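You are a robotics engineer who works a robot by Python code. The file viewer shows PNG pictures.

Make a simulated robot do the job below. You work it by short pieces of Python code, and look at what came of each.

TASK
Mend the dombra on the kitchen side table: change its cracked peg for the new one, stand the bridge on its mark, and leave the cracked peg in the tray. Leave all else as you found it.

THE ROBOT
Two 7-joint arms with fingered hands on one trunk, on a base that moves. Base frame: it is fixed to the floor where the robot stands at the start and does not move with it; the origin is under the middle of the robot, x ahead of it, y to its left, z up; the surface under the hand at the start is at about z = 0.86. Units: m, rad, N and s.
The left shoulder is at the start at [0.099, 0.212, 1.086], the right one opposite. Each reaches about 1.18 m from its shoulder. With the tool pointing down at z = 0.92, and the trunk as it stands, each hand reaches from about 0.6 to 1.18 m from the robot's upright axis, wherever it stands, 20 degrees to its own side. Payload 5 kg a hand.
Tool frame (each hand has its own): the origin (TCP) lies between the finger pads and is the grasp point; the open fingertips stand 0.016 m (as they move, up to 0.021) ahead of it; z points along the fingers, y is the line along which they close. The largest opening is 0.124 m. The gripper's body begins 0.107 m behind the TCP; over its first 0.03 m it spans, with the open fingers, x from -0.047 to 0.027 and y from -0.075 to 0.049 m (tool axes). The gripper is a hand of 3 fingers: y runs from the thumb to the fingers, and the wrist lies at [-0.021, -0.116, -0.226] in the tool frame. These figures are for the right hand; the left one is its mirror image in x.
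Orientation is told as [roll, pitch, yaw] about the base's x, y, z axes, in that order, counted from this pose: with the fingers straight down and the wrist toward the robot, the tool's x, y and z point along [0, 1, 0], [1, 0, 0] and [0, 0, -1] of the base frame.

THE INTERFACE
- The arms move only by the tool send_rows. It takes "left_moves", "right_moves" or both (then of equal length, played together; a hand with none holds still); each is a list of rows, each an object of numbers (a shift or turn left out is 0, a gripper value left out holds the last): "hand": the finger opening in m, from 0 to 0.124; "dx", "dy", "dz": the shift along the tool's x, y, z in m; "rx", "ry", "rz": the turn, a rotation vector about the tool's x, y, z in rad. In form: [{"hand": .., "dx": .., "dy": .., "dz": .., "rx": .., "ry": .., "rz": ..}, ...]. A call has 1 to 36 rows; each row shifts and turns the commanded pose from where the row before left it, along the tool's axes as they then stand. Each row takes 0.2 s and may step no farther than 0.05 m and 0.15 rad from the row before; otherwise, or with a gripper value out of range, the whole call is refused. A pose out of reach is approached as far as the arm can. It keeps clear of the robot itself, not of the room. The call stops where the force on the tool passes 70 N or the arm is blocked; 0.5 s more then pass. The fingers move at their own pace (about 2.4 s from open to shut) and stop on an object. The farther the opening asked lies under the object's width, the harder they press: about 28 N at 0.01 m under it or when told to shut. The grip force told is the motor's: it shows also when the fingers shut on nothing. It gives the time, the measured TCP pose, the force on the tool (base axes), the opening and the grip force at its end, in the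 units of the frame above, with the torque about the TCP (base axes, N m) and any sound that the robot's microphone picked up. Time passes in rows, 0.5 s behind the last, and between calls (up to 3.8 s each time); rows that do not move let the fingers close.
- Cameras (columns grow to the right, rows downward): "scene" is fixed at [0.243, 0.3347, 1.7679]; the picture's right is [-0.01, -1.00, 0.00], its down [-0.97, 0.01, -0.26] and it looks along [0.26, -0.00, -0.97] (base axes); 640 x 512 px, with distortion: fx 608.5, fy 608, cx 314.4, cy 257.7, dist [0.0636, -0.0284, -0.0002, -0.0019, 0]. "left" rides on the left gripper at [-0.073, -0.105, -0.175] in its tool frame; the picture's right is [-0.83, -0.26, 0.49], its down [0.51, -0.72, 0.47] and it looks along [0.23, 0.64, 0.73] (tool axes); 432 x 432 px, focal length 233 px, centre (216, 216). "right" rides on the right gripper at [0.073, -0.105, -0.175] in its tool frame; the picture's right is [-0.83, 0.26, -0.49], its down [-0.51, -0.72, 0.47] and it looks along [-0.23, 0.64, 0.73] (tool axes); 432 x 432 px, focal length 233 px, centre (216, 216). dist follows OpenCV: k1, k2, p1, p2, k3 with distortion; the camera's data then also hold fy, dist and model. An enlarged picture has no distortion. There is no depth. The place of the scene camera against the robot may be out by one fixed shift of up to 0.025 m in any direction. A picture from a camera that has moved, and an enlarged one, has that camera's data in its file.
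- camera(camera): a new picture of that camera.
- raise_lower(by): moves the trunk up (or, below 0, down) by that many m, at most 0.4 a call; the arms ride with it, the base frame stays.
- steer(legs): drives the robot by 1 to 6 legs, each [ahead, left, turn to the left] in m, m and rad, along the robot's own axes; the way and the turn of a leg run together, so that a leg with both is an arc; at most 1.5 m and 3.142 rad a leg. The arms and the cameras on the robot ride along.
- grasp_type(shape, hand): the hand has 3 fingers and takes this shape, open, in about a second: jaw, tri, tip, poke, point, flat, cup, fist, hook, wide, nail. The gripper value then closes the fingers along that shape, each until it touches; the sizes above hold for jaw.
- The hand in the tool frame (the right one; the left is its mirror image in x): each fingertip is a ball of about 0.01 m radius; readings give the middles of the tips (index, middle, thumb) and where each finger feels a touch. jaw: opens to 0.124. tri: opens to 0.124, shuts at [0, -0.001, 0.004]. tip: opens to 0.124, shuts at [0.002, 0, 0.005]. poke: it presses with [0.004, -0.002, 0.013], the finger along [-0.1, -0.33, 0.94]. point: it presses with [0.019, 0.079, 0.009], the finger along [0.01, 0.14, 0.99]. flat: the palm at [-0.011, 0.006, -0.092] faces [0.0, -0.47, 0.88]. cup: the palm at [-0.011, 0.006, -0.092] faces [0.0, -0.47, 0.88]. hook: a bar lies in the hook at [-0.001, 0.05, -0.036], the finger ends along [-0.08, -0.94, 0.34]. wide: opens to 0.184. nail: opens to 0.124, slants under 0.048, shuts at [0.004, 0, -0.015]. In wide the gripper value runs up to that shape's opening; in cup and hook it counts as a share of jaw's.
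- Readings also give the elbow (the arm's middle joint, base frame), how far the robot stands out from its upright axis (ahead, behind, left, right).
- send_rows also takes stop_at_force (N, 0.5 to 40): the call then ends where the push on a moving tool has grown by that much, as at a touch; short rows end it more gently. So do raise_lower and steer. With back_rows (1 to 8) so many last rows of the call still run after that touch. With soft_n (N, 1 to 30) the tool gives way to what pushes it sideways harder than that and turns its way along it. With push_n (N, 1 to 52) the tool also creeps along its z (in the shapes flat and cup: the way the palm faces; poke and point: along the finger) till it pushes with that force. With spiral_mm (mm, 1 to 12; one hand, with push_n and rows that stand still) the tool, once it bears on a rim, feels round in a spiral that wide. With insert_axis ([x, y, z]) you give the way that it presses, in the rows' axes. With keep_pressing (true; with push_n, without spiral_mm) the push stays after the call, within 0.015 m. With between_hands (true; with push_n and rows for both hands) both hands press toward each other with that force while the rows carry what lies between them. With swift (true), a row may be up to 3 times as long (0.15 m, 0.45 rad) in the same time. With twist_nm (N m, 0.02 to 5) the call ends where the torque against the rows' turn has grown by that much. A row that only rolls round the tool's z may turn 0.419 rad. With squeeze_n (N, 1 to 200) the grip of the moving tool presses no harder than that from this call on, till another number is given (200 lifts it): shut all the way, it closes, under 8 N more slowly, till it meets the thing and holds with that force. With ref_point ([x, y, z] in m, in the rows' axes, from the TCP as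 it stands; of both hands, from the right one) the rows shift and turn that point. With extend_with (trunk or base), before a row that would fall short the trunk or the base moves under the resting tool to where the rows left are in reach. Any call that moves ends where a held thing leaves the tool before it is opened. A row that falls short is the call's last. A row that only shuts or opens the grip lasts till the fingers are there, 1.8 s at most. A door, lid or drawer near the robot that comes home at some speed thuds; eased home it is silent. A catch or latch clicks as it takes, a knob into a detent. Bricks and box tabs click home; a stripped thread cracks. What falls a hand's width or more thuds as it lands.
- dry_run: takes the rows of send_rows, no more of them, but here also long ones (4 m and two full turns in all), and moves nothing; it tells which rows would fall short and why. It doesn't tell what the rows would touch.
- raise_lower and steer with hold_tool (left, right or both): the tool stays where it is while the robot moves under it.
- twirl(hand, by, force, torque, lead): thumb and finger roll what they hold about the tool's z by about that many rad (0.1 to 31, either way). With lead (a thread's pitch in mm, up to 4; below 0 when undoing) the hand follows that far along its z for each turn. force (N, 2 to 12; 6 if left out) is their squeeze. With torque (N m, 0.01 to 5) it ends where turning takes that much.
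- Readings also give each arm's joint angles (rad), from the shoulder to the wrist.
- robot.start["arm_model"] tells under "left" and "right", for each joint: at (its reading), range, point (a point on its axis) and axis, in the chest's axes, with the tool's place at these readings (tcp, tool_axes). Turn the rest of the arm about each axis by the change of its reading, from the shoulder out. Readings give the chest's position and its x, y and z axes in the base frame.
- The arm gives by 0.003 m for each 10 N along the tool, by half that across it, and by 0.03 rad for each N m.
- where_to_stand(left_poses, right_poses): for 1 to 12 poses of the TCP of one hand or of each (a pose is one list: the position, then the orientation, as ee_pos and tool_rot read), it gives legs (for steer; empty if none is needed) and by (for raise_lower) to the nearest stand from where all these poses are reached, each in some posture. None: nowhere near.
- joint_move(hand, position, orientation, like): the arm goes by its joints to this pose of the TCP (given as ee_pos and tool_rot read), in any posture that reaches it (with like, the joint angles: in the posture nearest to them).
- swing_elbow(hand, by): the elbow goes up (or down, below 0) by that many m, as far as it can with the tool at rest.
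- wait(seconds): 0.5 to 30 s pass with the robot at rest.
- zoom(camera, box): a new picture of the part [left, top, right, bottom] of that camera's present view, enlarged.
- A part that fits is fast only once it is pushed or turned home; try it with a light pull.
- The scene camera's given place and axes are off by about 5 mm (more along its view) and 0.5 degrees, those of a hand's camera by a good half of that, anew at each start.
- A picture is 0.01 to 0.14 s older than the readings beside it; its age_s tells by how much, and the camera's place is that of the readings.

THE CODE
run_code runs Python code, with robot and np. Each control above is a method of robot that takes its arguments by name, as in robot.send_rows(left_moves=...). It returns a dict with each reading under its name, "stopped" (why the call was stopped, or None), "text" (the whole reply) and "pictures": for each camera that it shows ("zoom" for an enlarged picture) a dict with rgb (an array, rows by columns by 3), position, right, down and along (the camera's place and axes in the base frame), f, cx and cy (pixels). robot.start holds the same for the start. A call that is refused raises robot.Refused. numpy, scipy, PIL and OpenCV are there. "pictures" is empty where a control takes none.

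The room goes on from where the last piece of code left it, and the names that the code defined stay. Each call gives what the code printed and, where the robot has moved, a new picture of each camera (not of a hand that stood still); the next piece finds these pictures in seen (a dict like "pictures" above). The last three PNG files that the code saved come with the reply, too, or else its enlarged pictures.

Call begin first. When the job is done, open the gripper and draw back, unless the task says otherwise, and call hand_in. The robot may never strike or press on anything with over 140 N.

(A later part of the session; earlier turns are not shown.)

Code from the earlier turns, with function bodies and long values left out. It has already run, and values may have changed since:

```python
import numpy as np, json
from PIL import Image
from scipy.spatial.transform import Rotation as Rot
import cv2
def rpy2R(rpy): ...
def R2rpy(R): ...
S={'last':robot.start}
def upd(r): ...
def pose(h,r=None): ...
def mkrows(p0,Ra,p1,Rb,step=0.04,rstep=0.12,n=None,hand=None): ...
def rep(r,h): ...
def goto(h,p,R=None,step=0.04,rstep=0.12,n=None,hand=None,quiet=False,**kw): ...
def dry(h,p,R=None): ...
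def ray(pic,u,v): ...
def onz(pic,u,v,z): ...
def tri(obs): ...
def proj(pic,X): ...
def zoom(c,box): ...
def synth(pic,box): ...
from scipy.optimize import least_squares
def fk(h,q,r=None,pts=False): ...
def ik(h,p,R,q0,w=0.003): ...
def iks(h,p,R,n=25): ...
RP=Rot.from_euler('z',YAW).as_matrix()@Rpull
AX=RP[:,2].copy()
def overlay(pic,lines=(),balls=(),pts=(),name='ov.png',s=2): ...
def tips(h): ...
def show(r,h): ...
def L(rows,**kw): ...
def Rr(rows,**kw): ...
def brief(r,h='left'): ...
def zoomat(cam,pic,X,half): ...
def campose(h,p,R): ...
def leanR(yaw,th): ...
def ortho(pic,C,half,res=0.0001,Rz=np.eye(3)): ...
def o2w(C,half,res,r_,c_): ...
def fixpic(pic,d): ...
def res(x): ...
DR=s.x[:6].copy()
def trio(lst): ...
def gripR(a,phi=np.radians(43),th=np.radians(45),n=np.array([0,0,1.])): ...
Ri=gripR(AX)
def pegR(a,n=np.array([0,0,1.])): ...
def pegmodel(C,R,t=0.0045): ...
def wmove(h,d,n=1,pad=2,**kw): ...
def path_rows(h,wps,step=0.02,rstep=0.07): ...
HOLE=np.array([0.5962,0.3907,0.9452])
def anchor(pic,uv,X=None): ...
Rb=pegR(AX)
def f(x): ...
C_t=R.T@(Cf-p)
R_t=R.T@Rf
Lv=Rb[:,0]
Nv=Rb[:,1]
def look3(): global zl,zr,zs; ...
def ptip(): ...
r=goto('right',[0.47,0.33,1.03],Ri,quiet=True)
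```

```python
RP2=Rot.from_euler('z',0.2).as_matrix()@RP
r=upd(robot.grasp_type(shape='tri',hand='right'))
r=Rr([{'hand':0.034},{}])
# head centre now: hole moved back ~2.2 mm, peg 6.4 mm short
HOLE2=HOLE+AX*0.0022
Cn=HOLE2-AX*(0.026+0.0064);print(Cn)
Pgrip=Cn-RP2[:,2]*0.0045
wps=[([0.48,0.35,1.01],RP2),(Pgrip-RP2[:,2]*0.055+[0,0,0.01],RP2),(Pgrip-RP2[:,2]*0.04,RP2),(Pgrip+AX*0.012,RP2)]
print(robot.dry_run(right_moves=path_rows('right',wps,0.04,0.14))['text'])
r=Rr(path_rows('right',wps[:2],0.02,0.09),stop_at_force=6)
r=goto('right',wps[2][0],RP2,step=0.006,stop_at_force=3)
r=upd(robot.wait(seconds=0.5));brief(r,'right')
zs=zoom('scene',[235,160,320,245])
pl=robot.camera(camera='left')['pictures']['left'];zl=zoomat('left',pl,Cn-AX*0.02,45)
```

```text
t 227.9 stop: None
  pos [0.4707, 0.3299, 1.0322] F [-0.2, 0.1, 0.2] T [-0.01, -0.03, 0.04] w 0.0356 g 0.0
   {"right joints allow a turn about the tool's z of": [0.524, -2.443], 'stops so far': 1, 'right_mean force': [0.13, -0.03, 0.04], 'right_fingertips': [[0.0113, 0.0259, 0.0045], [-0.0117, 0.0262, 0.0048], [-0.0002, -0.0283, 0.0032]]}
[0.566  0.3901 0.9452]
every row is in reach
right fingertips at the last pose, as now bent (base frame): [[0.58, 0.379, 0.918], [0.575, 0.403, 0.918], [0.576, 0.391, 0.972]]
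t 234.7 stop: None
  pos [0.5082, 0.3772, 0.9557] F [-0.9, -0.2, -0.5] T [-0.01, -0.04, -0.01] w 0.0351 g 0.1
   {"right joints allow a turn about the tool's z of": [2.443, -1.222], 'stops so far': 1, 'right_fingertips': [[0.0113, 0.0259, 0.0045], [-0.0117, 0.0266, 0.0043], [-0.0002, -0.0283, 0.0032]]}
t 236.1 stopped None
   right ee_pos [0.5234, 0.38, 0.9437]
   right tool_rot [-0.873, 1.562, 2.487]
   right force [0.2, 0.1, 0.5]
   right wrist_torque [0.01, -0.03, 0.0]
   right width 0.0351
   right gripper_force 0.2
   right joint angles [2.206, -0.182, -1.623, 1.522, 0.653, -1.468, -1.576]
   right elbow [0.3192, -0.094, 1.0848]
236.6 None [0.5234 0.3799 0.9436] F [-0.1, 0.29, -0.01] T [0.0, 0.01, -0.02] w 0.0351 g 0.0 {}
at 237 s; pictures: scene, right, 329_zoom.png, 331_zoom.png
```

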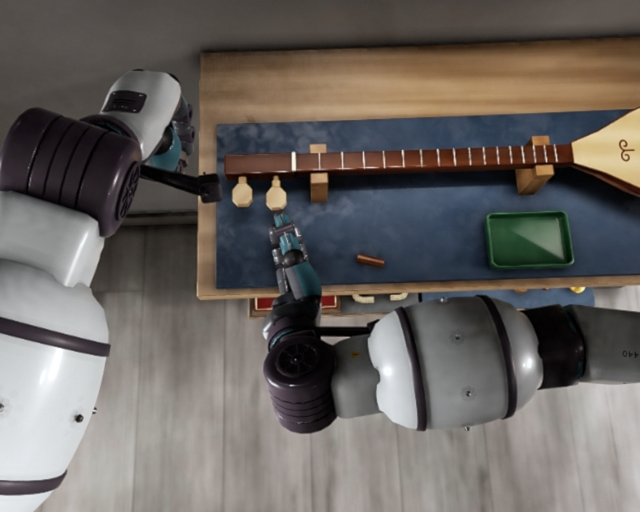

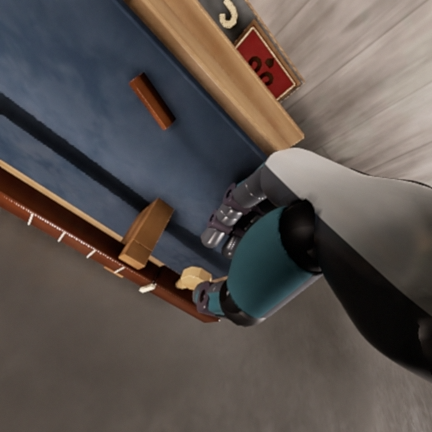

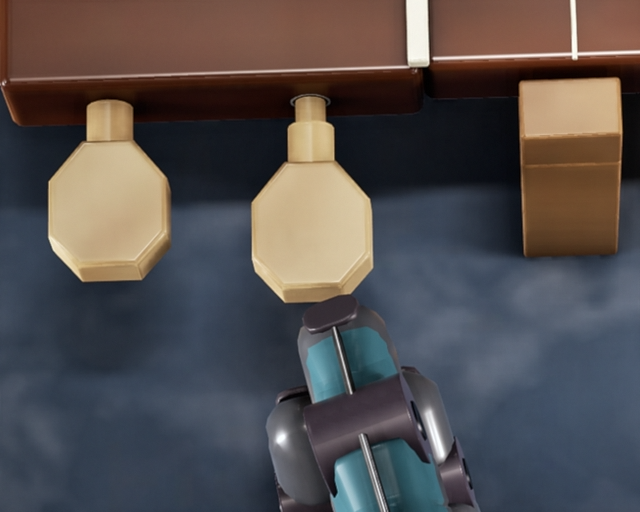

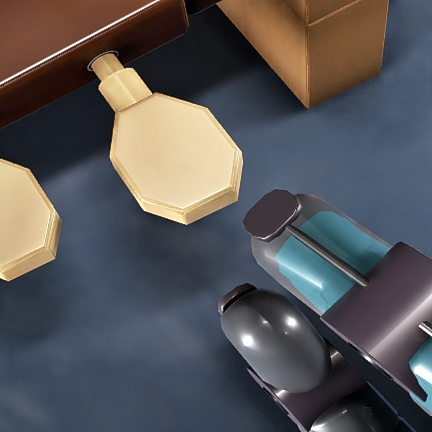

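```python
r=goto('right',Pgrip,RP2,step=0.006,stop_at_force=3,quiet=True);brief(r,'right')
def settle(h,P,tol=0.0007,nmax=3,**kw):
    for i in range(nmax):
        r=upd(robot.wait(seconds=0.5));p,R=pose(h);e=np.array(P)-p
        if np.linalg.norm(e)<tol: break
        wmove(h,e*0.8,pad=1,**kw)
    print('settled err',np.array(P)-pose(h)[0])
settle('right',Pgrip,stop_at_force=3)
r=Rr([{'hand':0.0}]+[{}]*5,squeeze_n=6)
r=upd(robot.wait(seconds=0.6));show(r,'right')
zs=zoom('scene',[245,155,309,219])
```

```text
238.5 None [0.5608 0.3889 0.9448] F [0.4, 0.1, -0.3] T [-0.04, -0.06, -0.03] w 0.0351 g 0.0 {}
239.6 None [0.5605 0.3901 0.946 ] F [0.8, 0.3, 0.7] T [0.01, 0.0, -0.01] w 0.0351 g 0.0 {}
240.8 None [0.5622 0.3879 0.944 ] F [0.3, -0.3, -0.6] T [0.03, 0.0, 0.0] w 0.0351 g 0.0 {}
241.8 None [0.5625 0.3895 0.9451] F [0.0, -0.3, 0.5] T [0.03, 0.01, 0.01] w 0.0351 g 0.0 {}
settled err [-0.0009 -0.0004  0.0001]
t 244.4 stop: None
  pos [0.5625, 0.389, 0.9453] F [-0.5, -0.2, -0.7] T [0.02, 0.06, 0.02] w 0.0078 g 6.4
   {"right joints allow a turn about the tool's z of": [2.443, -1.047], 'stops so far': 1, 'right_mean force': [-0.47, -0.29, -0.09], 'right_fingertips': [[0.0117, 0.0109, 0.0058], [-0.0117, 0.0119, 0.0052], [0.0004, -0.0171, 0.0032]], 'right_touch': [[0.0126, 0.0032, 0.0061], [-0.0122, 0.004, 0.0059], [0.0002, -0.0084, 0.0041]]}
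t 245.0 stop: None
  pos [0.5625, 0.3891, 0.9453] F [-0.6, -0.3, -0.1] T [0.01, 0.01, 0.01] w 0.0078 g 6.0
   {'stops so far': 1, 'right_mean force': [-0.4, -0.71, 0.19], 'right_fingertips': [[0.0117, 0.0109, 0.0058], [-0.0117, 0.0119, 0.0052], [0.0004, -0.0171, 0.0032]], 'right_touch': [[0.0109, 0.0034, 0.0064], [-0.0115, 0.0048, 0.0051], [-0.0006, -0.0085, 0.0029]]}
at 245 s; pictures: scene, right, 342_zoom.png
```

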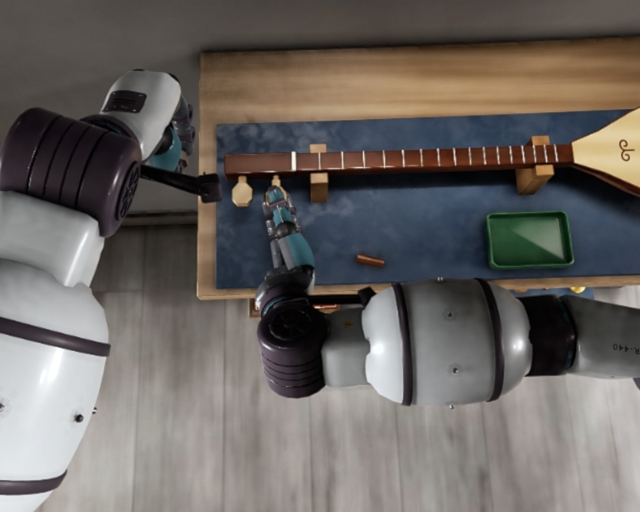

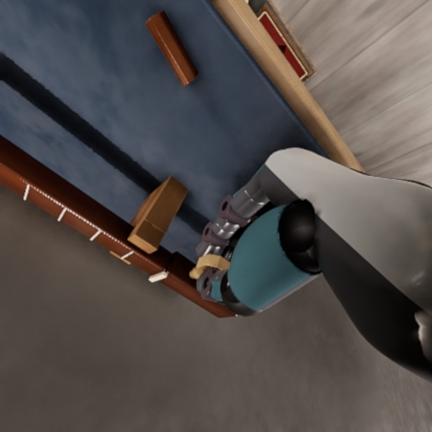

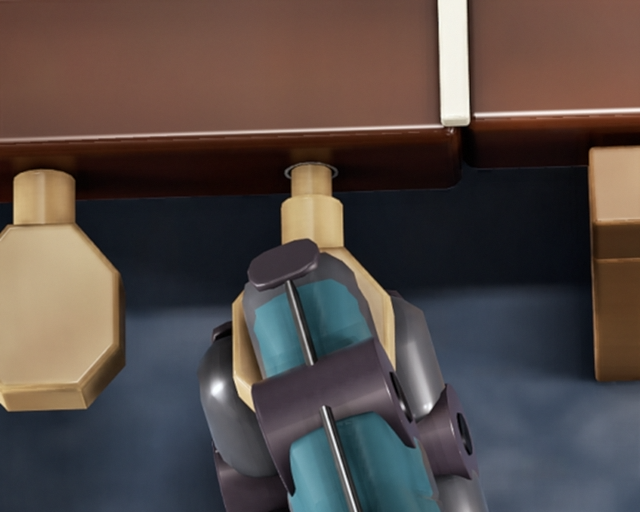

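```python
r=wmove('right',Nv*0.0015,pad=1)
r=Rr([{'hand':0.0}]+[{}]*3,squeeze_n=22)
for i in range(14):
    r=wmove('right',AX*0.0012,n=1,pad=2,stop_at_force=8)
    if r['stopped'] or abs(r['right_mean force'][0])>11: break
zs=zoom('scene',[235,145,309,219])
pl=robot.camera(camera='left')['pictures']['left'];zl=zoomat('left',pl,HOLE2-AX*0.012+Lv*0.015,40)
```

```text
245.5 None [0.561  0.3902 0.9459] F [-1.9, -1.2, -1.0] T [0.01, 0.03, -0.03] w 0.0078 g 5.9 {}
t 246.4 stop: None
  pos [0.5614, 0.3901, 0.9463] F [-1.3, -0.5, -1.1] T [-0.02, 0.05, -0.06] w 0.0065 g 21.9
   {"right joints allow a turn about the tool's z of": [2.443, -1.047], 'stops so far': 1, 'right_mean force': [-1.31, -0.46, -1.97], 'right_fingertips': [[0.0111, 0.0104, 0.0051], [-0.0121, 0.0102, 0.0052], [0.0002, -0.0164, 0.003]], 'right_touch': [[0.0123, 0.0037, 0.0049], [-0.0133, 0.0046, 0.0053], [0.0003, -0.0082, 0.0026]]}
247.2 None [0.5614 0.39   0.9462] F [-1.48, -0.46, -1.36] T [-0.02, 0.07, -0.01] w 0.0064 g 22.0 {}
248.0 None [0.5626 0.3904 0.9475] F [-4.27, -1.79, -1.91] T [0.0, 0.0, -0.05] w 0.0064 g 22.3 {}
248.8 None [0.5629 0.3903 0.9474] F [-5.41, -1.38, -1.64] T [-0.01, 0.02, -0.03] w 0.0064 g 21.7 {}
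249.6 None [0.5632 0.3906 0.9459] F [-7.41, -3.5, -2.1] T [-0.01, 0.05, -0.05] w 0.0065 g 22.0 {}
250.4 None [0.5633 0.3904 0.9462] F [-7.76, -3.07, -2.98] T [0.02, 0.05, -0.02] w 0.0065 g 22.5 {}
251.2 None [0.5657 0.3916 0.9463] F [-8.84, -1.98, -2.49] T [0.0, -0.01, -0.04] w 0.0065 g 21.2 {}
252.0 None [0.5658 0.3916 0.9463] F [-8.85, -1.74, -1.81] T [0.0, 0.06, -0.02] w 0.0065 g 22.0 {}
252.9 None [0.5665 0.3905 0.9459] F [-9.58, -1.83, -1.9] T [-0.05, 0.01, -0.05] w 0.0065 g 22.0 {}
253.7 None [0.5689 0.3903 0.9462] F [-6.94, -1.58, -3.01] T [-0.01, 0.07, -0.04] w 0.0065 g 22.3 {}
254.5 None [0.5701 0.3892 0.9463] F [-6.36, -1.29, -1.45] T [0.01, 0.06, -0.01] w 0.0065 g 22.3 {'heard': 'snap'}
255.3 None [0.5709 0.3908 0.9463] F [-8.34, -2.31, -2.77] T [0.03, 0.03, -0.03] w 0.0065 g 22.4 {}
256.1 None [0.5725 0.3898 0.9473] F [-8.84, -1.58, -1.69] T [-0.02, 0.03, -0.02] w 0.0065 g 21.9 {}
256.9 None [0.5724 0.3922 0.9464] F [-9.38, -2.25, -1.68] T [-0.01, 0.02, -0.06] w 0.0065 g 22.2 {}
257.7 None [0.573  0.3917 0.9461] F [-8.9, -2.16, -1.62] T [0.0, 0.04, -0.02] w 0.0065 g 22.1 {}
at 258 s; pictures: scene, right, 360_zoom.png, 362_zoom.png
```

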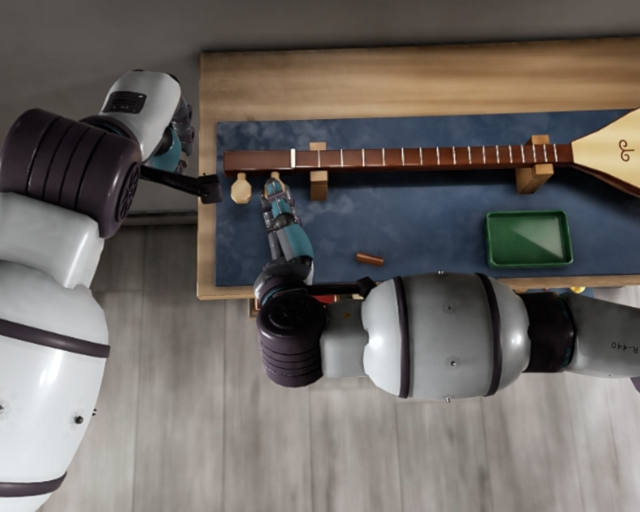

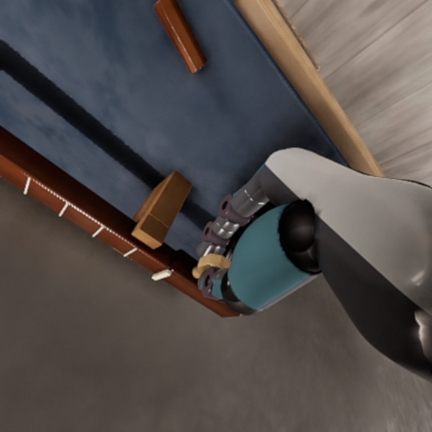

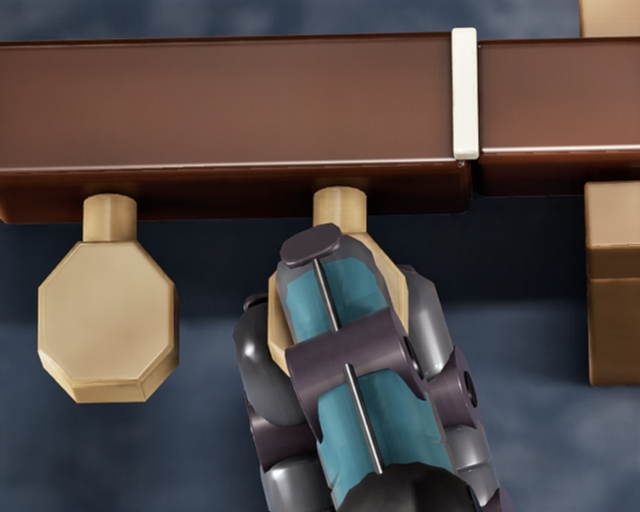

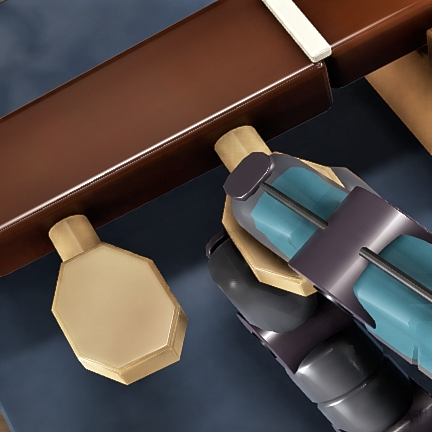

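```python
r=wmove('right',-AX*0.003-Lv*0.0008-Nv*0.0005,n=2,pad=2)
for i in range(10):
    r=wmove('right',-AX*0.0008,n=1,pad=2)
    if r['stopped'] or r['right_mean force'][0]>2.6: break
zs=zoom('scene',[235,145,309,219])
zl=zoomat('left',pl,HOLE2-AX*0.012+Lv*0.015,40)
```

```text
258.8 None [0.5735 0.3902 0.9472] F [-4.13, -0.38, -1.57] T [0.02, 0.0, -0.02] w 0.0065 g 22.1 {}
259.5 None [0.5734 0.3903 0.9472] F [-2.62, -0.81, -0.7] T [-0.03, 0.05, -0.02] w 0.0064 g 21.5 {}
260.2 None [0.5733 0.3897 0.947 ] F [-0.38, 1.16, -1.35] T [-0.05, 0.01, 0.04] w 0.0064 g 21.7 {}
260.9 None [0.5732 0.3897 0.9468] F [-0.39, 0.5, -0.62] T [-0.04, 0.03, 0.02] w 0.0064 g 22.0 {}
261.6 None [0.5725 0.3908 0.9476] F [0.5, 0.37, -1.64] T [0.03, 0.03, -0.01] w 0.0064 g 21.9 {}
262.4 None [0.5726 0.3905 0.9463] F [1.15, 0.0, -1.37] T [0.04, 0.02, -0.02] w 0.0064 g 21.8 {}
263.1 None [0.5707 0.3904 0.9465] F [2.55, -0.07, -1.37] T [0.04, 0.03, 0.03] w 0.0064 g 22.0 {}
264.0 None [0.5705 0.39   0.9466] F [4.18, 1.43, -1.3] T [-0.04, 0.07, 0.03] w 0.0062 g 21.9 {}
at 264 s; pictures: scene, right, 372_zoom.png, 373_zoom.png
```

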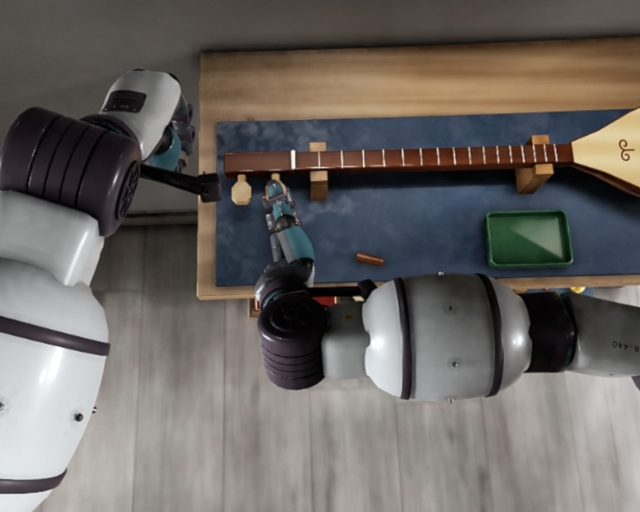

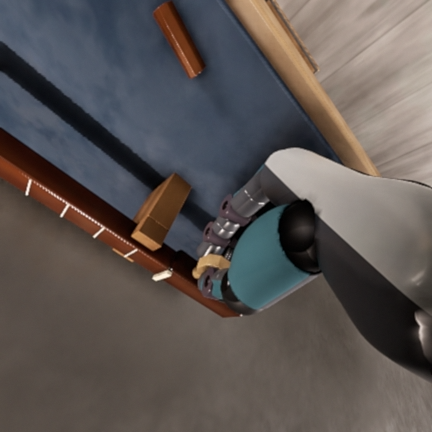

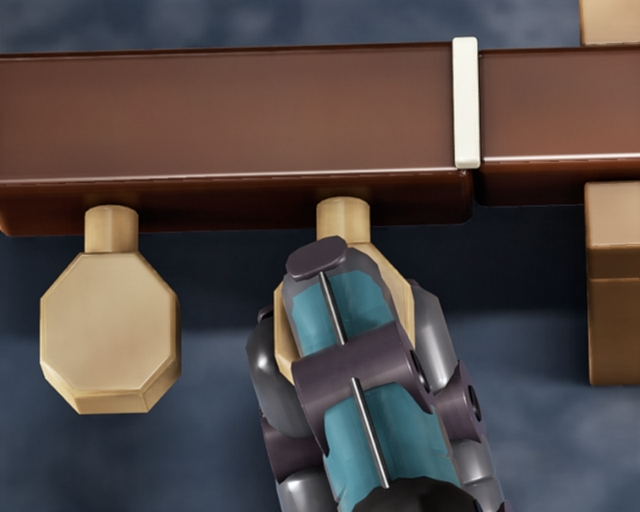

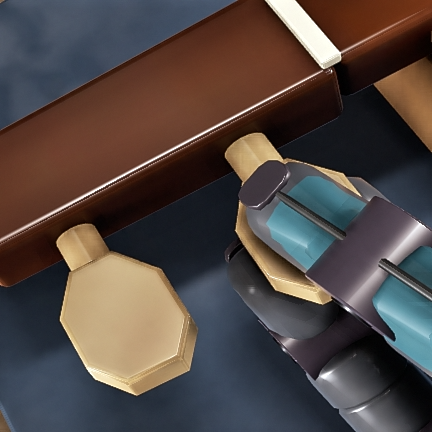

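```python
r=wmove('right',AX*0.0032,n=2,pad=3)
r=Rr([{'hand':0.034}]+[{}]*4)
r=Rr([{'dz':-0.008}]*6,stop_at_force=3)
r=goto('right',[0.49,0.33,1.02],RP2,step=0.02)
zs=zoom('scene',[215,135,309,219])
zl=zoomat('left',pl,HOLE2-AX*0.012+Lv*0.02,42)
```

```text
265.1 None [0.5724 0.3912 0.9456] F [0.0, 0.92, -1.65] T [-0.03, 0.0, 0.02] w 0.0061 g 21.8 {}
t 267.3 stop: None
  pos [0.5732, 0.3911, 0.9463] F [0.3, 0.4, -0.1] T [-0.03, 0.01, 0.0] w 0.0348 g 0.1
   {"right joints allow a turn about the tool's z of": [2.443, -1.047], 'stops so far': 1, 'right_mean force': [0.02, 0.48, -0.48], 'right_fingertips': [[0.0123, 0.0275, 0.0047], [-0.0124, 0.027, 0.0045], [0.0001, -0.0283, 0.0032]]}
t 269.6 stop: None
  pos [0.526, 0.3801, 0.9445] F [-0.7, -0.2, -0.3] T [0.0, 0.01, 0.0] w 0.0348 g 0.1
   {"right joints allow a turn about the tool's z of": [2.443, -1.222], 'stops so far': 1, 'right_fingertips': [[0.0123, 0.0275, 0.0047], [-0.0124, 0.027, 0.0045], [0.0001, -0.0283, 0.0032]]}
t 271.1 stopped None
   right ee_pos [0.4897, 0.3285, 1.0196]
   right tool_rot [1.517, 1.567, -1.403]
   right force [0.6, 0.3, 0.6]
   right wrist_torque [-0.01, 0.02, -0.01]
   right width 0.0348
   right gripper_force 0.1
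   right joint angles [2.293, -0.082, -1.536, 1.716, 0.738, -1.587, -1.581]
   right elbow [0.3317, -0.1353, 1.1285]
at 271 s; pictures: scene, right, 379_zoom.png, 380_zoom.png
```

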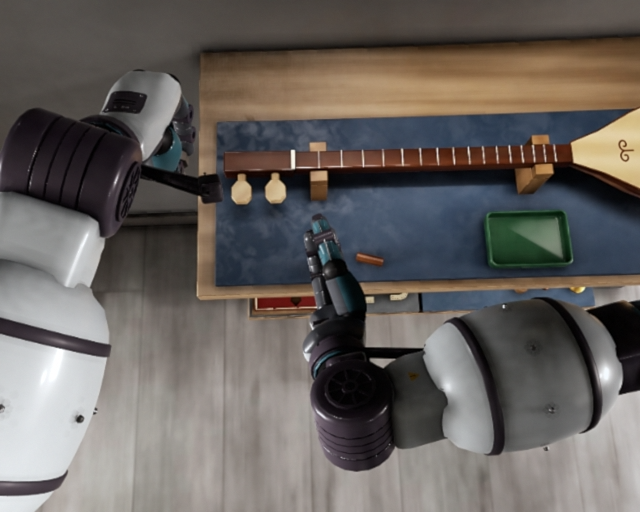

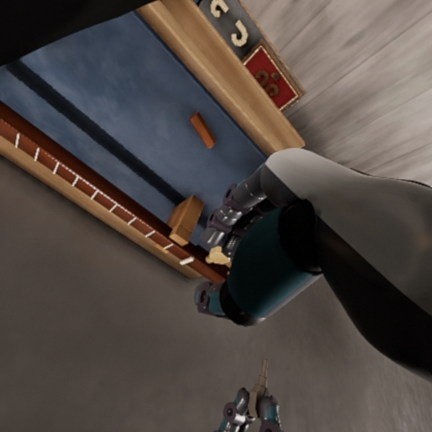

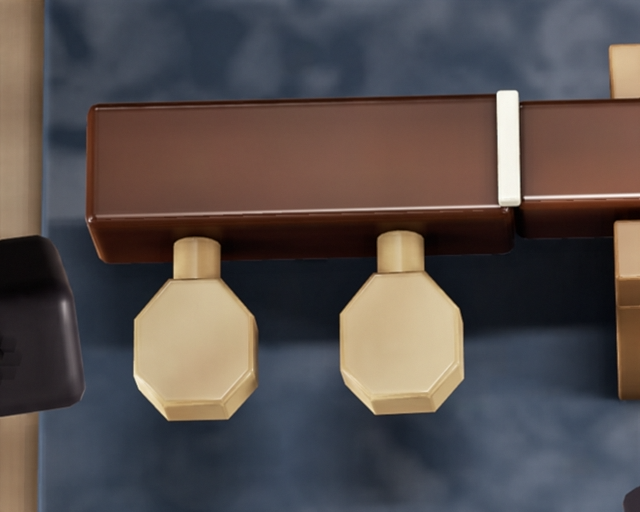

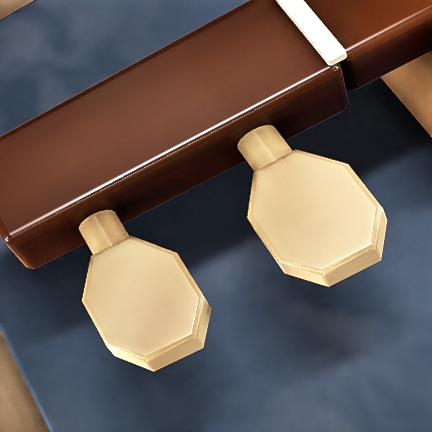

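```python
zr_bridge0=zoom('right',[173,100,233,160])
wps=[([0.47,0.28,1.06],Ri),([0.50,0.20,1.02],rpy2R([0,0,1.33]))]
rows=path_rows('right',wps,0.03,0.12);d=robot.dry_run(right_moves=rows);print(len(rows),d['text'])
assert d['text'].startswith('every')
r=Rr(rows,stop_at_force=8);print(r['right_joint angles'])
r=upd(robot.grasp_type(shape='tip',hand='right'))
r=Rr([{'hand':0.056},{},{}])
BR=np.array([0.492,0.258,0.878])
pic=robot.camera(camera='right')['pictures']['right'];print(proj(pic,BR))
zb1=zoomat('right',pic,BR,30)
```

```text
25 every row is in reach
right fingertips at the last pose, as now bent (base frame): [[0.495, 0.23, 1.017], [0.518, 0.224, 1.017], [0.493, 0.174, 1.018]]
t 278.1 stop: None
  pos [0.4994, 0.2003, 1.0222] F [0.5, -0.4, 0.2] T [0.0, 0.01, 0.0] w 0.0348 g 0.0
   {"right joints allow a turn about the tool's z of": [3.491, -1.745], 'stops so far': 1, 'right_fingertips': [[0.0123, 0.0275, 0.0047], [-0.0124, 0.027, 0.0045], [0.0001, -0.0283, 0.0032]]}
[2.068, 0.201, -1.037, 1.517, 1.452, -1.414, -0.086]
t 281.2 stop: None
  pos [0.4994, 0.2003, 1.0222] F [0.2, 0.5, -0.6] T [-0.01, -0.03, -0.02] w 0.0558 g 0.0
   {"right joints allow a turn about the tool's z of": [3.491, -1.745], 'stops so far': 1, 'right_mean force': [-0.07, -0.15, -0.06], 'right_fingertips': [[0.0, 0.0377, 0.0053], [-0.0127, -0.0035, -0.0565], [-0.0006, -0.0393, 0.003]]}
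[167.6748 257.8105]
at 281 s; pictures: scene, right, 382_zoom.png, 388_zoom.png
```

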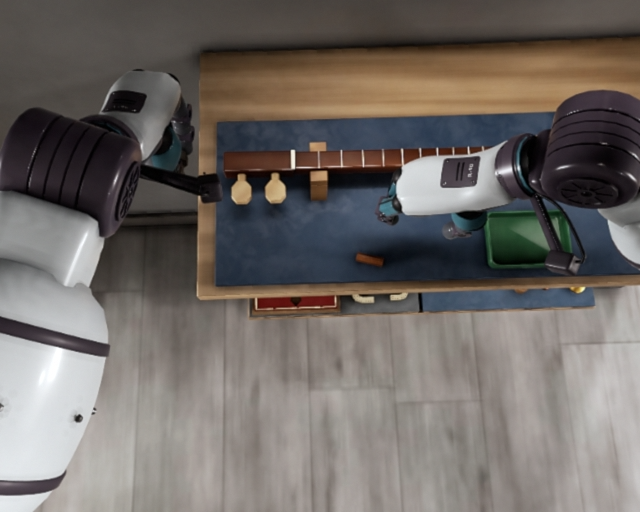

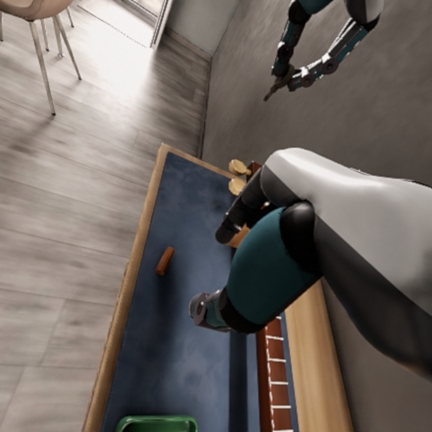

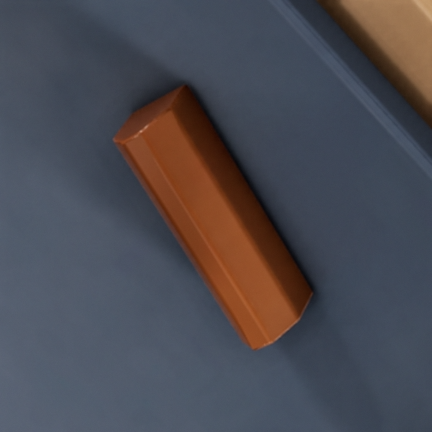

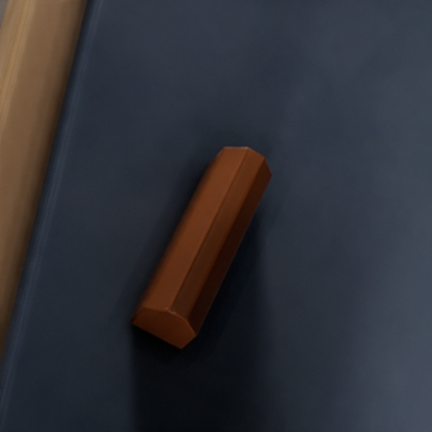

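```python
def brR(yaw): # columns: long axis, sideways(left of it), up
    return Rot.from_euler('z',yaw).as_matrix()
def brpt(dims,end,k):
    Lh,w,h1,rr,h2=dims
    sec=[(w,0),(w,h1),(rr,h2),(-rr,h2),(-w,h1),(-w,0)]
    return np.array([end*Lh,sec[k][0],sec[k][1]])
def brlines(C,R,dims):
    L_=[]
    for k in range(6):
        L_.append((C+R@brpt(dims,-1,k),C+R@brpt(dims,1,k)))
        for e in (-1,1): L_.append((C+R@brpt(dims,e,k),C+R@brpt(dims,e,(k+1)%6)))
    return L_
A1=fixpic(zb1,DR);A0=fixpic(zr_bridge0,DR)
cb=[(A1,-1,0,(131,322)),(A1,-1,5,(181,349)),(A1,-1,4,(196,335)),(A1,-1,3,(186,318)),(A1,-1,2,(167,311)),(A1,-1,1,(142,307)),(A1,1,1,(224,147)),(A1,1,2,(247,147)),(A1,1,3,(263,156)),(A1,1,4,(271,173)),
(A0,-1,0,(187,84)),(A0,-1,1,(171,109)),(A0,-1,2,(139,133)),(A0,-1,3,(121,143)),(A0,-1,4,(113,138)),(A0,1,0,(313,293)),(A0,1,1,(300,316)),(A0,1,2,(270,343)),(A0,1,3,(253,350))]
def f(x):
    o=[]
    for pic,e,k,uv in cb:
        X=x[:3]+brR(x[3])@brpt(x[4:],e,k);o+=list((proj(pic,X)-np.array(uv))/pic['f']*((X-pic['position'])@pic['along'])*1000)
    return o
s3=least_squares(f,[0.492,0.258,0.871,1.33,0.021,0.0065,0.007,0.002,0.013]);print(s3.x,np.round(s3.fun,1))
BC=s3.x[:3].copy();BY=s3.x[3];BD=s3.x[4:].copy()
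overlay(A1,brlines(BC,brR(BY),BD),name='ov1.png');overlay(A0,brlines(BC,brR(BY),BD),name='ov2.png')
```

```text
[0.4904 0.2522 0.8769 1.3182 0.0194 0.0056 0.0079 0.0019 0.0133] [ 0.8 -1.   0.8 -1.2  0.4 -0.7  0.9 -0.8  1.2 -1.2  1.1 -0.5  1.  -0.6
  1.3 -0.8  1.3 -0.8  0.9 -0.6 -0.3 -1.3 -0.3 -1.7 -0.  -1.4 -0.1 -1.4
  0.1 -1.5 -0.1 -1.3 -0.1 -1.   0.4 -1.4  0.2 -1.2]
at 281 s; pictures: ov1.png, ov2.png
```

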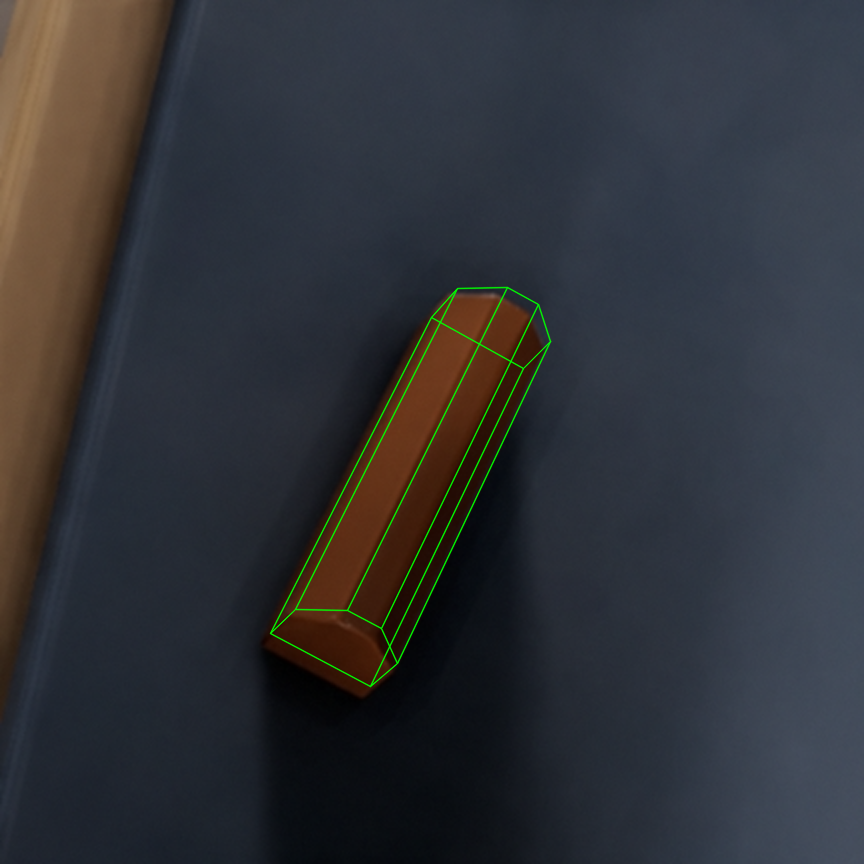

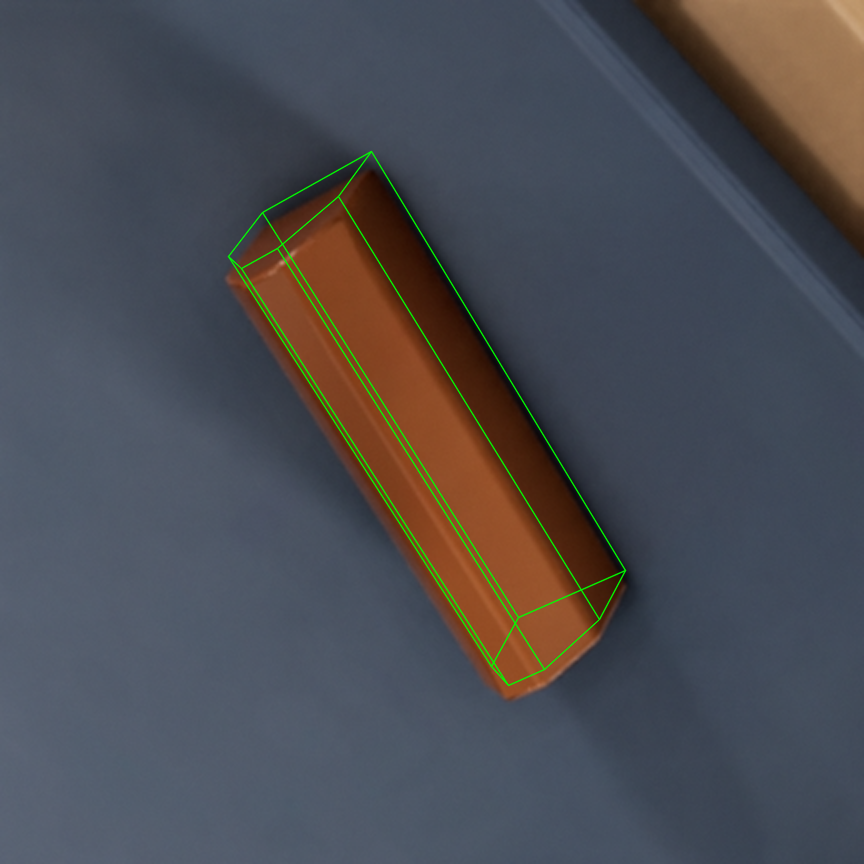

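```python
RB=rpy2R([0,0,1.32])
r=goto('right',[0.492,0.255,0.925],RB,step=0.02,stop_at_force=4,quiet=True)
r=upd(robot.wait(seconds=0.8));brief(r,'right')
pic=robot.camera(camera='right')['pictures']['right']
zb2=zoomat('right',pic,BR,36)
im=np.clip((zb2['rgb']/255.)**0.6*255,0,255).astype(np.uint8)
Image.fromarray(cv2.resize(im,None,fx=2,fy=2,interpolation=cv2.INTER_CUBIC)).save('a.png')
pl=robot.camera(camera='left')['pictures']['left'];print(proj(pl,BR))
zs=zoom('scene',[335,215,415,279]);Image.fromarray(zs['rgb']).save('b.png')
```

```text
287.1 None [0.4926 0.2563 0.9229] F [-0.04, 0.26, -0.25] T [-0.02, -0.01, -0.01] w 0.0558 g 0.1 {}
[496.8886 282.0694]
at 287 s; pictures: scene, right, a.png, b.png
```

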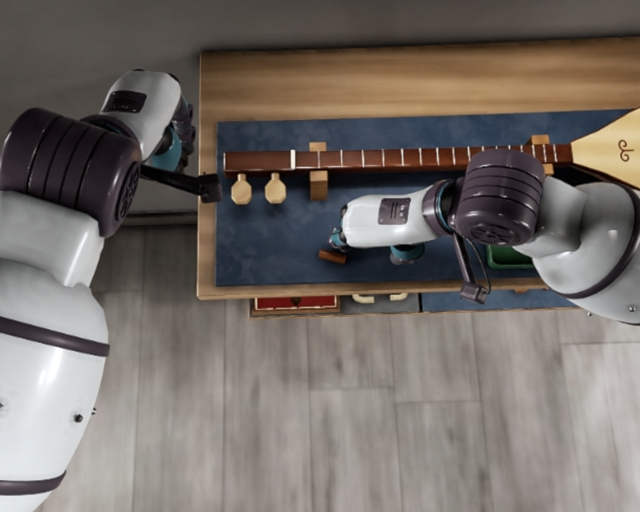

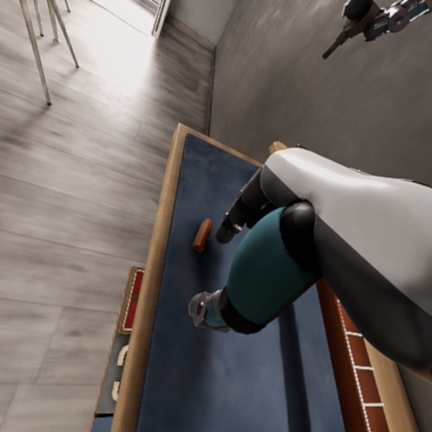

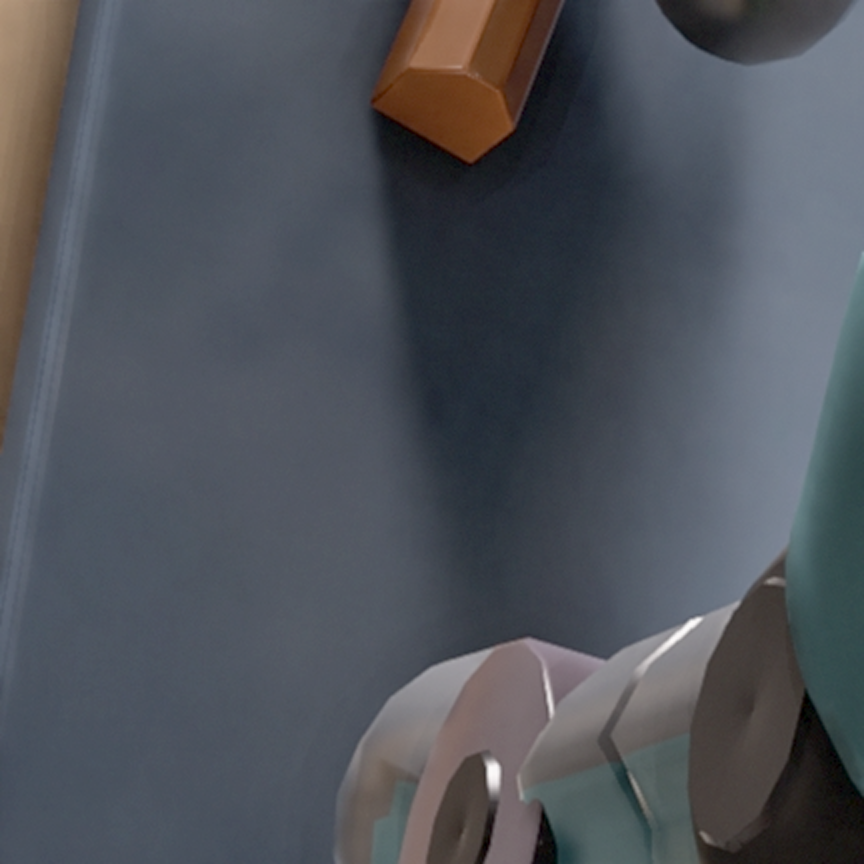

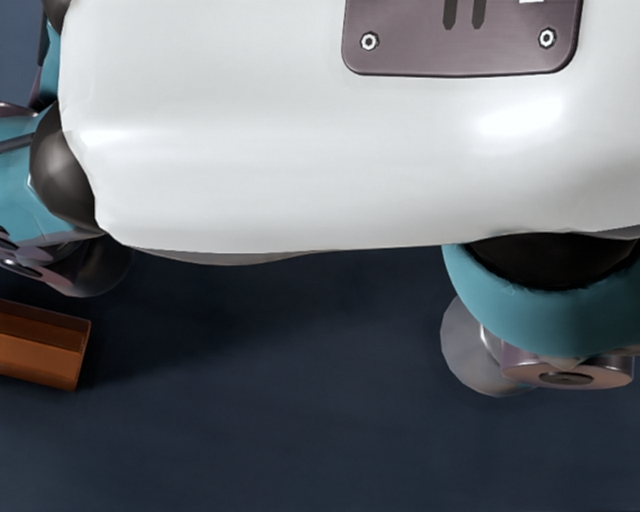

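```python
print(S['last']['text'])
zb3=zoom('right',[175,200,241,266])
zs1=zoom('scene',[300,225,380,289])
r=upd(robot.wait(seconds=2.0))
zs2=zoom('scene',[300,225,380,289])
print(np.abs(zs1['rgb'].astype(float)-zs2['rgb']).mean())
A3=fixpic(zb3,DR);A2=fixpic(zb2,DR)
print(onz(A2,372/2,104/2,0.871),onz(A2,471/2,164/2,0.871))
```

```text
time_s: 287.1
left_ee_pos: [0.5619, 0.5001, 1.1015]
left_tool_rot: [0.003, -0.004, 0.002]
left_force: [-0.4, -0.1, 0.5]
left_mean force: [0.0, 0.05, 0.35]
left_wrist_torque: [0.02, -0.02, -0.02]
left_width: 0.007
left_gripper_force: 11.4
left_shape: tri
left_fingertips: [[-0.0124, 0.0135, 0.0047], [0.0113, 0.0129, 0.0055], [0.0007, -0.0142, 0.0032]]
left_touch: [[-0.0126, 0.0064, 0.0049], [0.0118, 0.0061, 0.0055], [0.001, -0.0054, 0.004]]
left_joint angles: [0.08, 2.087, 0.656, 1.557, 1.791, -0.998, 0.354]
left_elbow: [0.0175, 0.616, 1.29]
right_ee_pos: [0.4926, 0.2563, 0.9229]
right_tool_rot: [-0.002, 0.001, 1.324]
right_force: [-1.0, -0.4, -0.9]
right_mean force: [-0.04, 0.26, -0.25]
right_wrist_torque: [-0.02, -0.01, -0.01]
right_width: 0.0558
right_gripper_force: 0.1
right_shape: tip
right_fingertips: [[0.0, 0.0377, 0.0053], [-0.0127, -0.0035, -0.0565], [-0.0006, -0.0393, 0.003]]
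right_joint angles: [1.969, 0.134, -1.126, 1.503, 1.33, -1.311, -0.059]
right_elbow: [0.3237, -0.2446, 0.9929]
trunk travel left (down, up): [-0.276, 0.288]
robot x, y, heading: [-0.2435, -0.0059, 0.002]
stands out: [0.869, 0.297, 0.705, 0.329]
chest position: [-0.1599, -0.0009, 1.1]
chest axes: [[0.8083, -0.0002, -0.5887], [0.0002, 1.0, 0.0], [0.5887, -0.0001, 0.8083]]
stops so far: 1
1.52105712890625
[0.4861 0.2919 0.871 ] [0.4971 0.2887 0.871 ]
at 289 s; pictures: scene, 397_zoom.png, 398_zoom.png, 400_zoom.png
```

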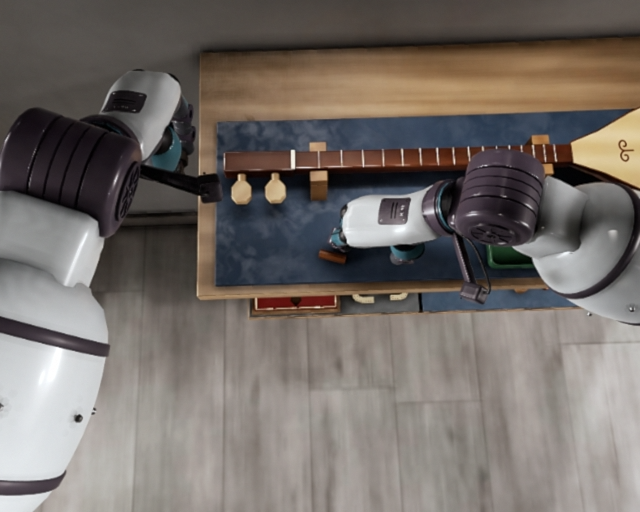

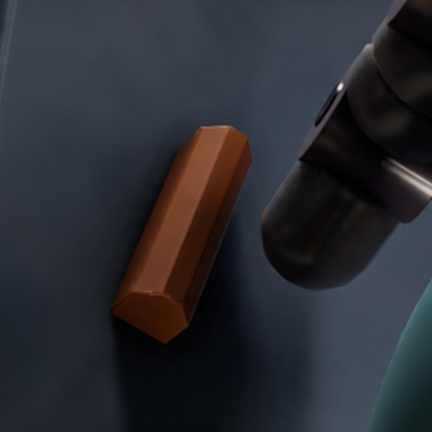

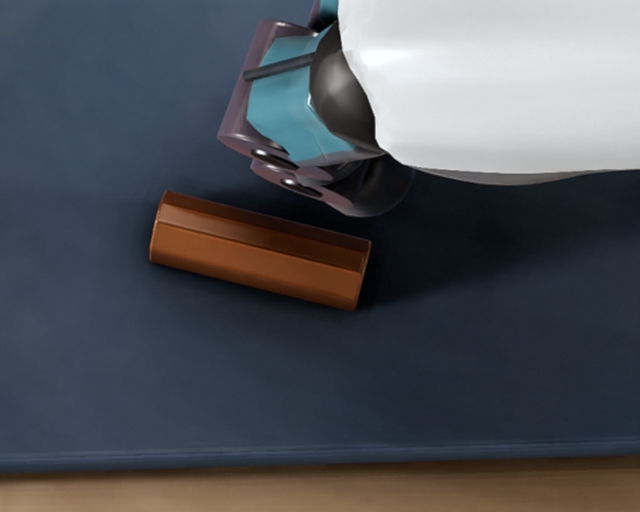

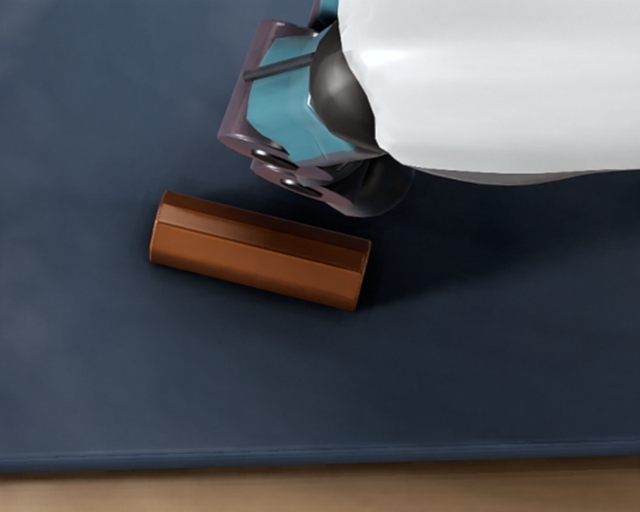

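```python
def fitbridge(cb,x0,z=0.871,dims=None):
    def f(x):
        o=[];d=x[3:] if dims is None else dims
        for pic,e,k,uv in cb:
            X=np.array([x[0],x[1],z])+brR(x[2])@brpt(d,e,k);o+=list((proj(pic,X)-np.array(uv))/pic['f']*((X-pic['position'])@pic['along'])*1000)
        return o
    s_=least_squares(f,x0);print(s_.x,np.round(s_.fun,1));return s_.x
x=fitbridge([(A3,-1,0,(112,312)),(A3,-1,5,(166,344)),(A3,-1,4,(189,324)),(A3,-1,3,(182,304)),(A3,-1,2,(164,293)),(A3,-1,1,(131,291)),(A3,1,1,(201,127)),(A3,1,2,(229,126)),(A3,1,3,(246,136)),(A3,1,4,(252,160))],[0.496,0.31,1.32,0.02,0.006,0.008,0.002,0.0135])
BC=np.array([x[0],x[1],0.871]);BY=x[2];BD=x[3:]
RB=rpy2R([0,0,BY])
r=upd(robot.swing_elbow(hand='right',by=0.08));print(r['right_elbow'],r['right_joint angles'],r['stopped'])
r=goto('right',BC+[0,0,0.045],RB,step=0.012,stop_at_force=3,quiet=True);brief(r,'right')
r=upd(robot.wait(seconds=0.8));brief(r,'right')
zb4=zoom('right',[165,230,245,310])
overlay(fixpic(zb4,DR),brlines(BC,brR(BY),BD),tips('right'),name='ov1.png')
```

```text
[0.4965 0.3093 1.3149 0.0194 0.0058 0.009  0.0019 0.0137] [-0.3 -0.1  0.  -0.2  0.   0.1  0.  -0.  -0.   0.   0.2  0.2 -0.1  0.
  0.1  0.1  0.1  0.2 -0.  -0.3]
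[0.3327, -0.2714, 1.0802] [2.164, 0.197, -1.396, 1.499, 1.546, -1.089, -0.03] None
293.0 None [0.4983 0.3081 0.9174] F [-0.3, 0.2, -0.8] T [-0.01, 0.04, 0.0] w 0.0559 g 0.1 {}
293.8 None [0.4983 0.308  0.9173] F [-0.1, -0.07, 0.12] T [-0.02, 0.04, 0.03] w 0.0559 g 0.1 {}
at 294 s; pictures: scene, right, ov1.png
```

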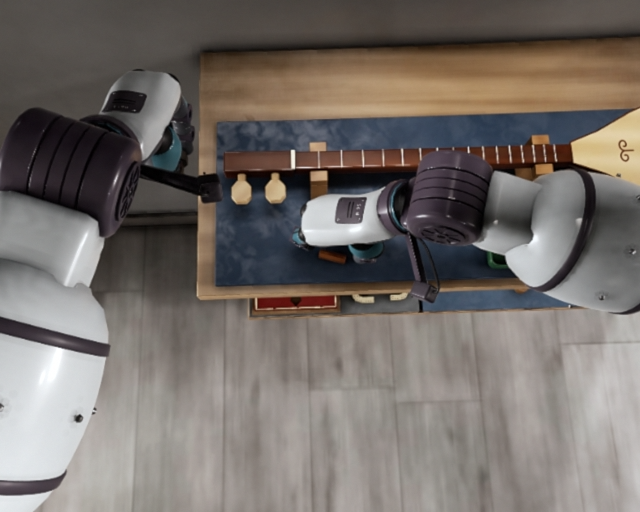

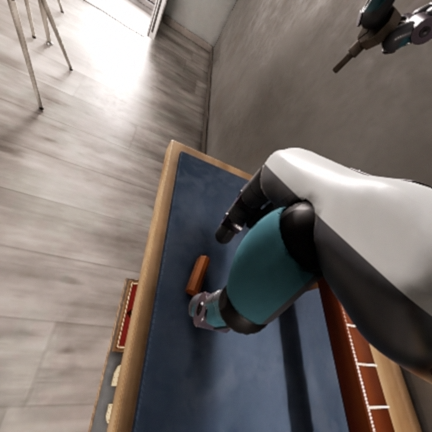

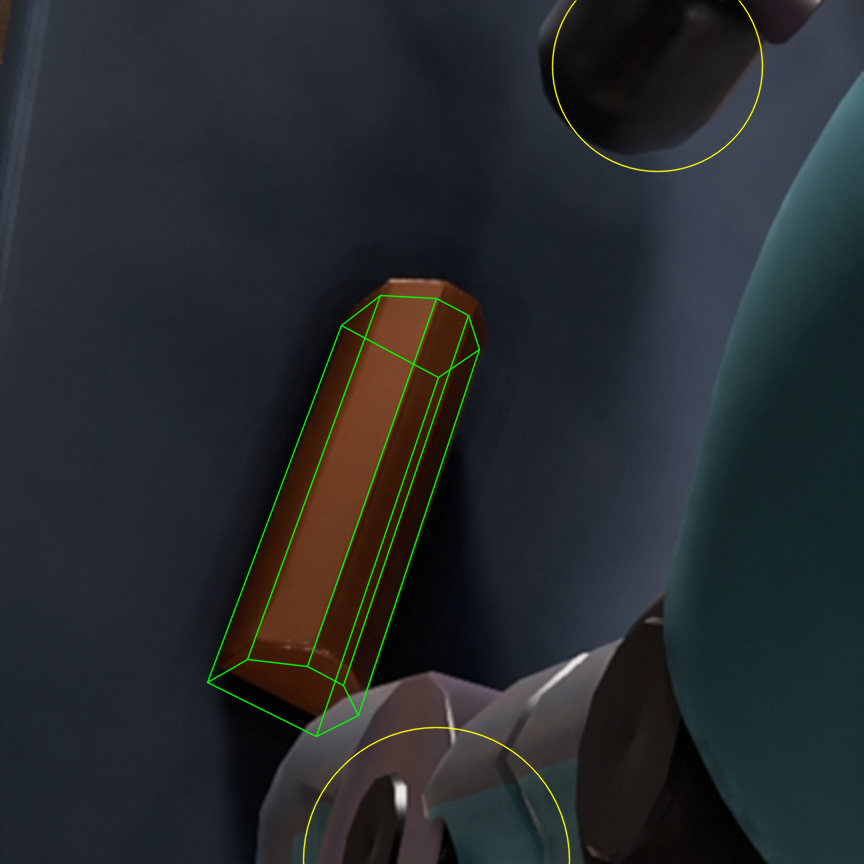

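```python
bx=brR(BY)[:,0]
BC=BC+bx*0.002
r=goto('right',BC+[0,0,0.024],RB,step=0.006,stop_at_force=2.5,quiet=True);brief(r,'right')
settle('right',BC+[0,0,0.024],nmax=2,stop_at_force=2.5)
for i in range(8):
    r=wmove('right',[0,0,-0.0012],stop_at_force=2.5);print(r.get('right_touch'))
    if r['stopped'] or r['right_mean force'][2]>1.0: break
print(tips('right')[0::2])
zb5=zoom('right',[175,225,255,305])
overlay(fixpic(zb5,DR),brlines(BC,brR(BY),BD),tips('right'),name='ov1.png')
zs=zoom('scene',[295,220,375,284]);Image.fromarray(zs['rgb']).save('b.png')
```

```text
295.1 None [0.4956 0.3111 0.8952] F [-1.7, -0.5, 0.0] T [0.0, 0.02, 0.0] w 0.0559 g 0.1 {}
296.2 None [0.4953 0.3105 0.8946] F [-0.5, -0.4, -0.1] T [-0.02, -0.02, -0.01] w 0.0559 g 0.1 {}
297.5 None [0.4972 0.3113 0.8957] F [-0.5, 0.2, 0.2] T [-0.01, 0.01, 0.0] w 0.0559 g 0.1 {}
settled err [-0.0002 -0.     -0.0007]
298.3 None [0.4971 0.3114 0.8961] F [-0.02, -0.2, 0.35] T [-0.03, 0.0, -0.03] w 0.0559 g 0.0 {}
None
299.1 None [0.4987 0.3122 0.8947] F [-0.26, 0.35, -0.22] T [0.0, -0.01, -0.05] w 0.0559 g 0.1 {}
None
299.9 None [0.4982 0.3126 0.8921] F [0.2, -0.52, 0.48] T [0.01, 0.01, 0.02] w 0.0559 g 0.1 {}
None
300.7 None [0.4981 0.3124 0.8922] F [0.17, -0.19, -0.32] T [0.0, 0.0, 0.0] w 0.0559 g 0.0 {}
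None
301.5 None [0.4972 0.3116 0.8905] F [0.31, 0.13, -0.31] T [0.0, 0.01, 0.01] w 0.0559 g 0.0 {}
None
302.3 None [0.4976 0.3112 0.8884] F [0.04, -0.2, -0.31] T [0.01, -0.01, 0.0] w 0.0559 g 0.1 {}
None
303.3 stopped in row 2 (right hand): the force on the tool changed by as much as was asked; the commanded pose now lies on the row's line, as far along as the tool got [0.4976 0.311  0.8883] F [0.2, -0.1, -0.1] T [0.03, 0.02, -0.02] w 0.0562 g 0.0 {}
[[0.0029, 0.0409, 0.0162], None, None]
[array([0.5072, 0.3475, 0.883 ]), array([0.4882, 0.2728, 0.8853])]
at 303 s; pictures: scene, right, ov1.png, b.png
```

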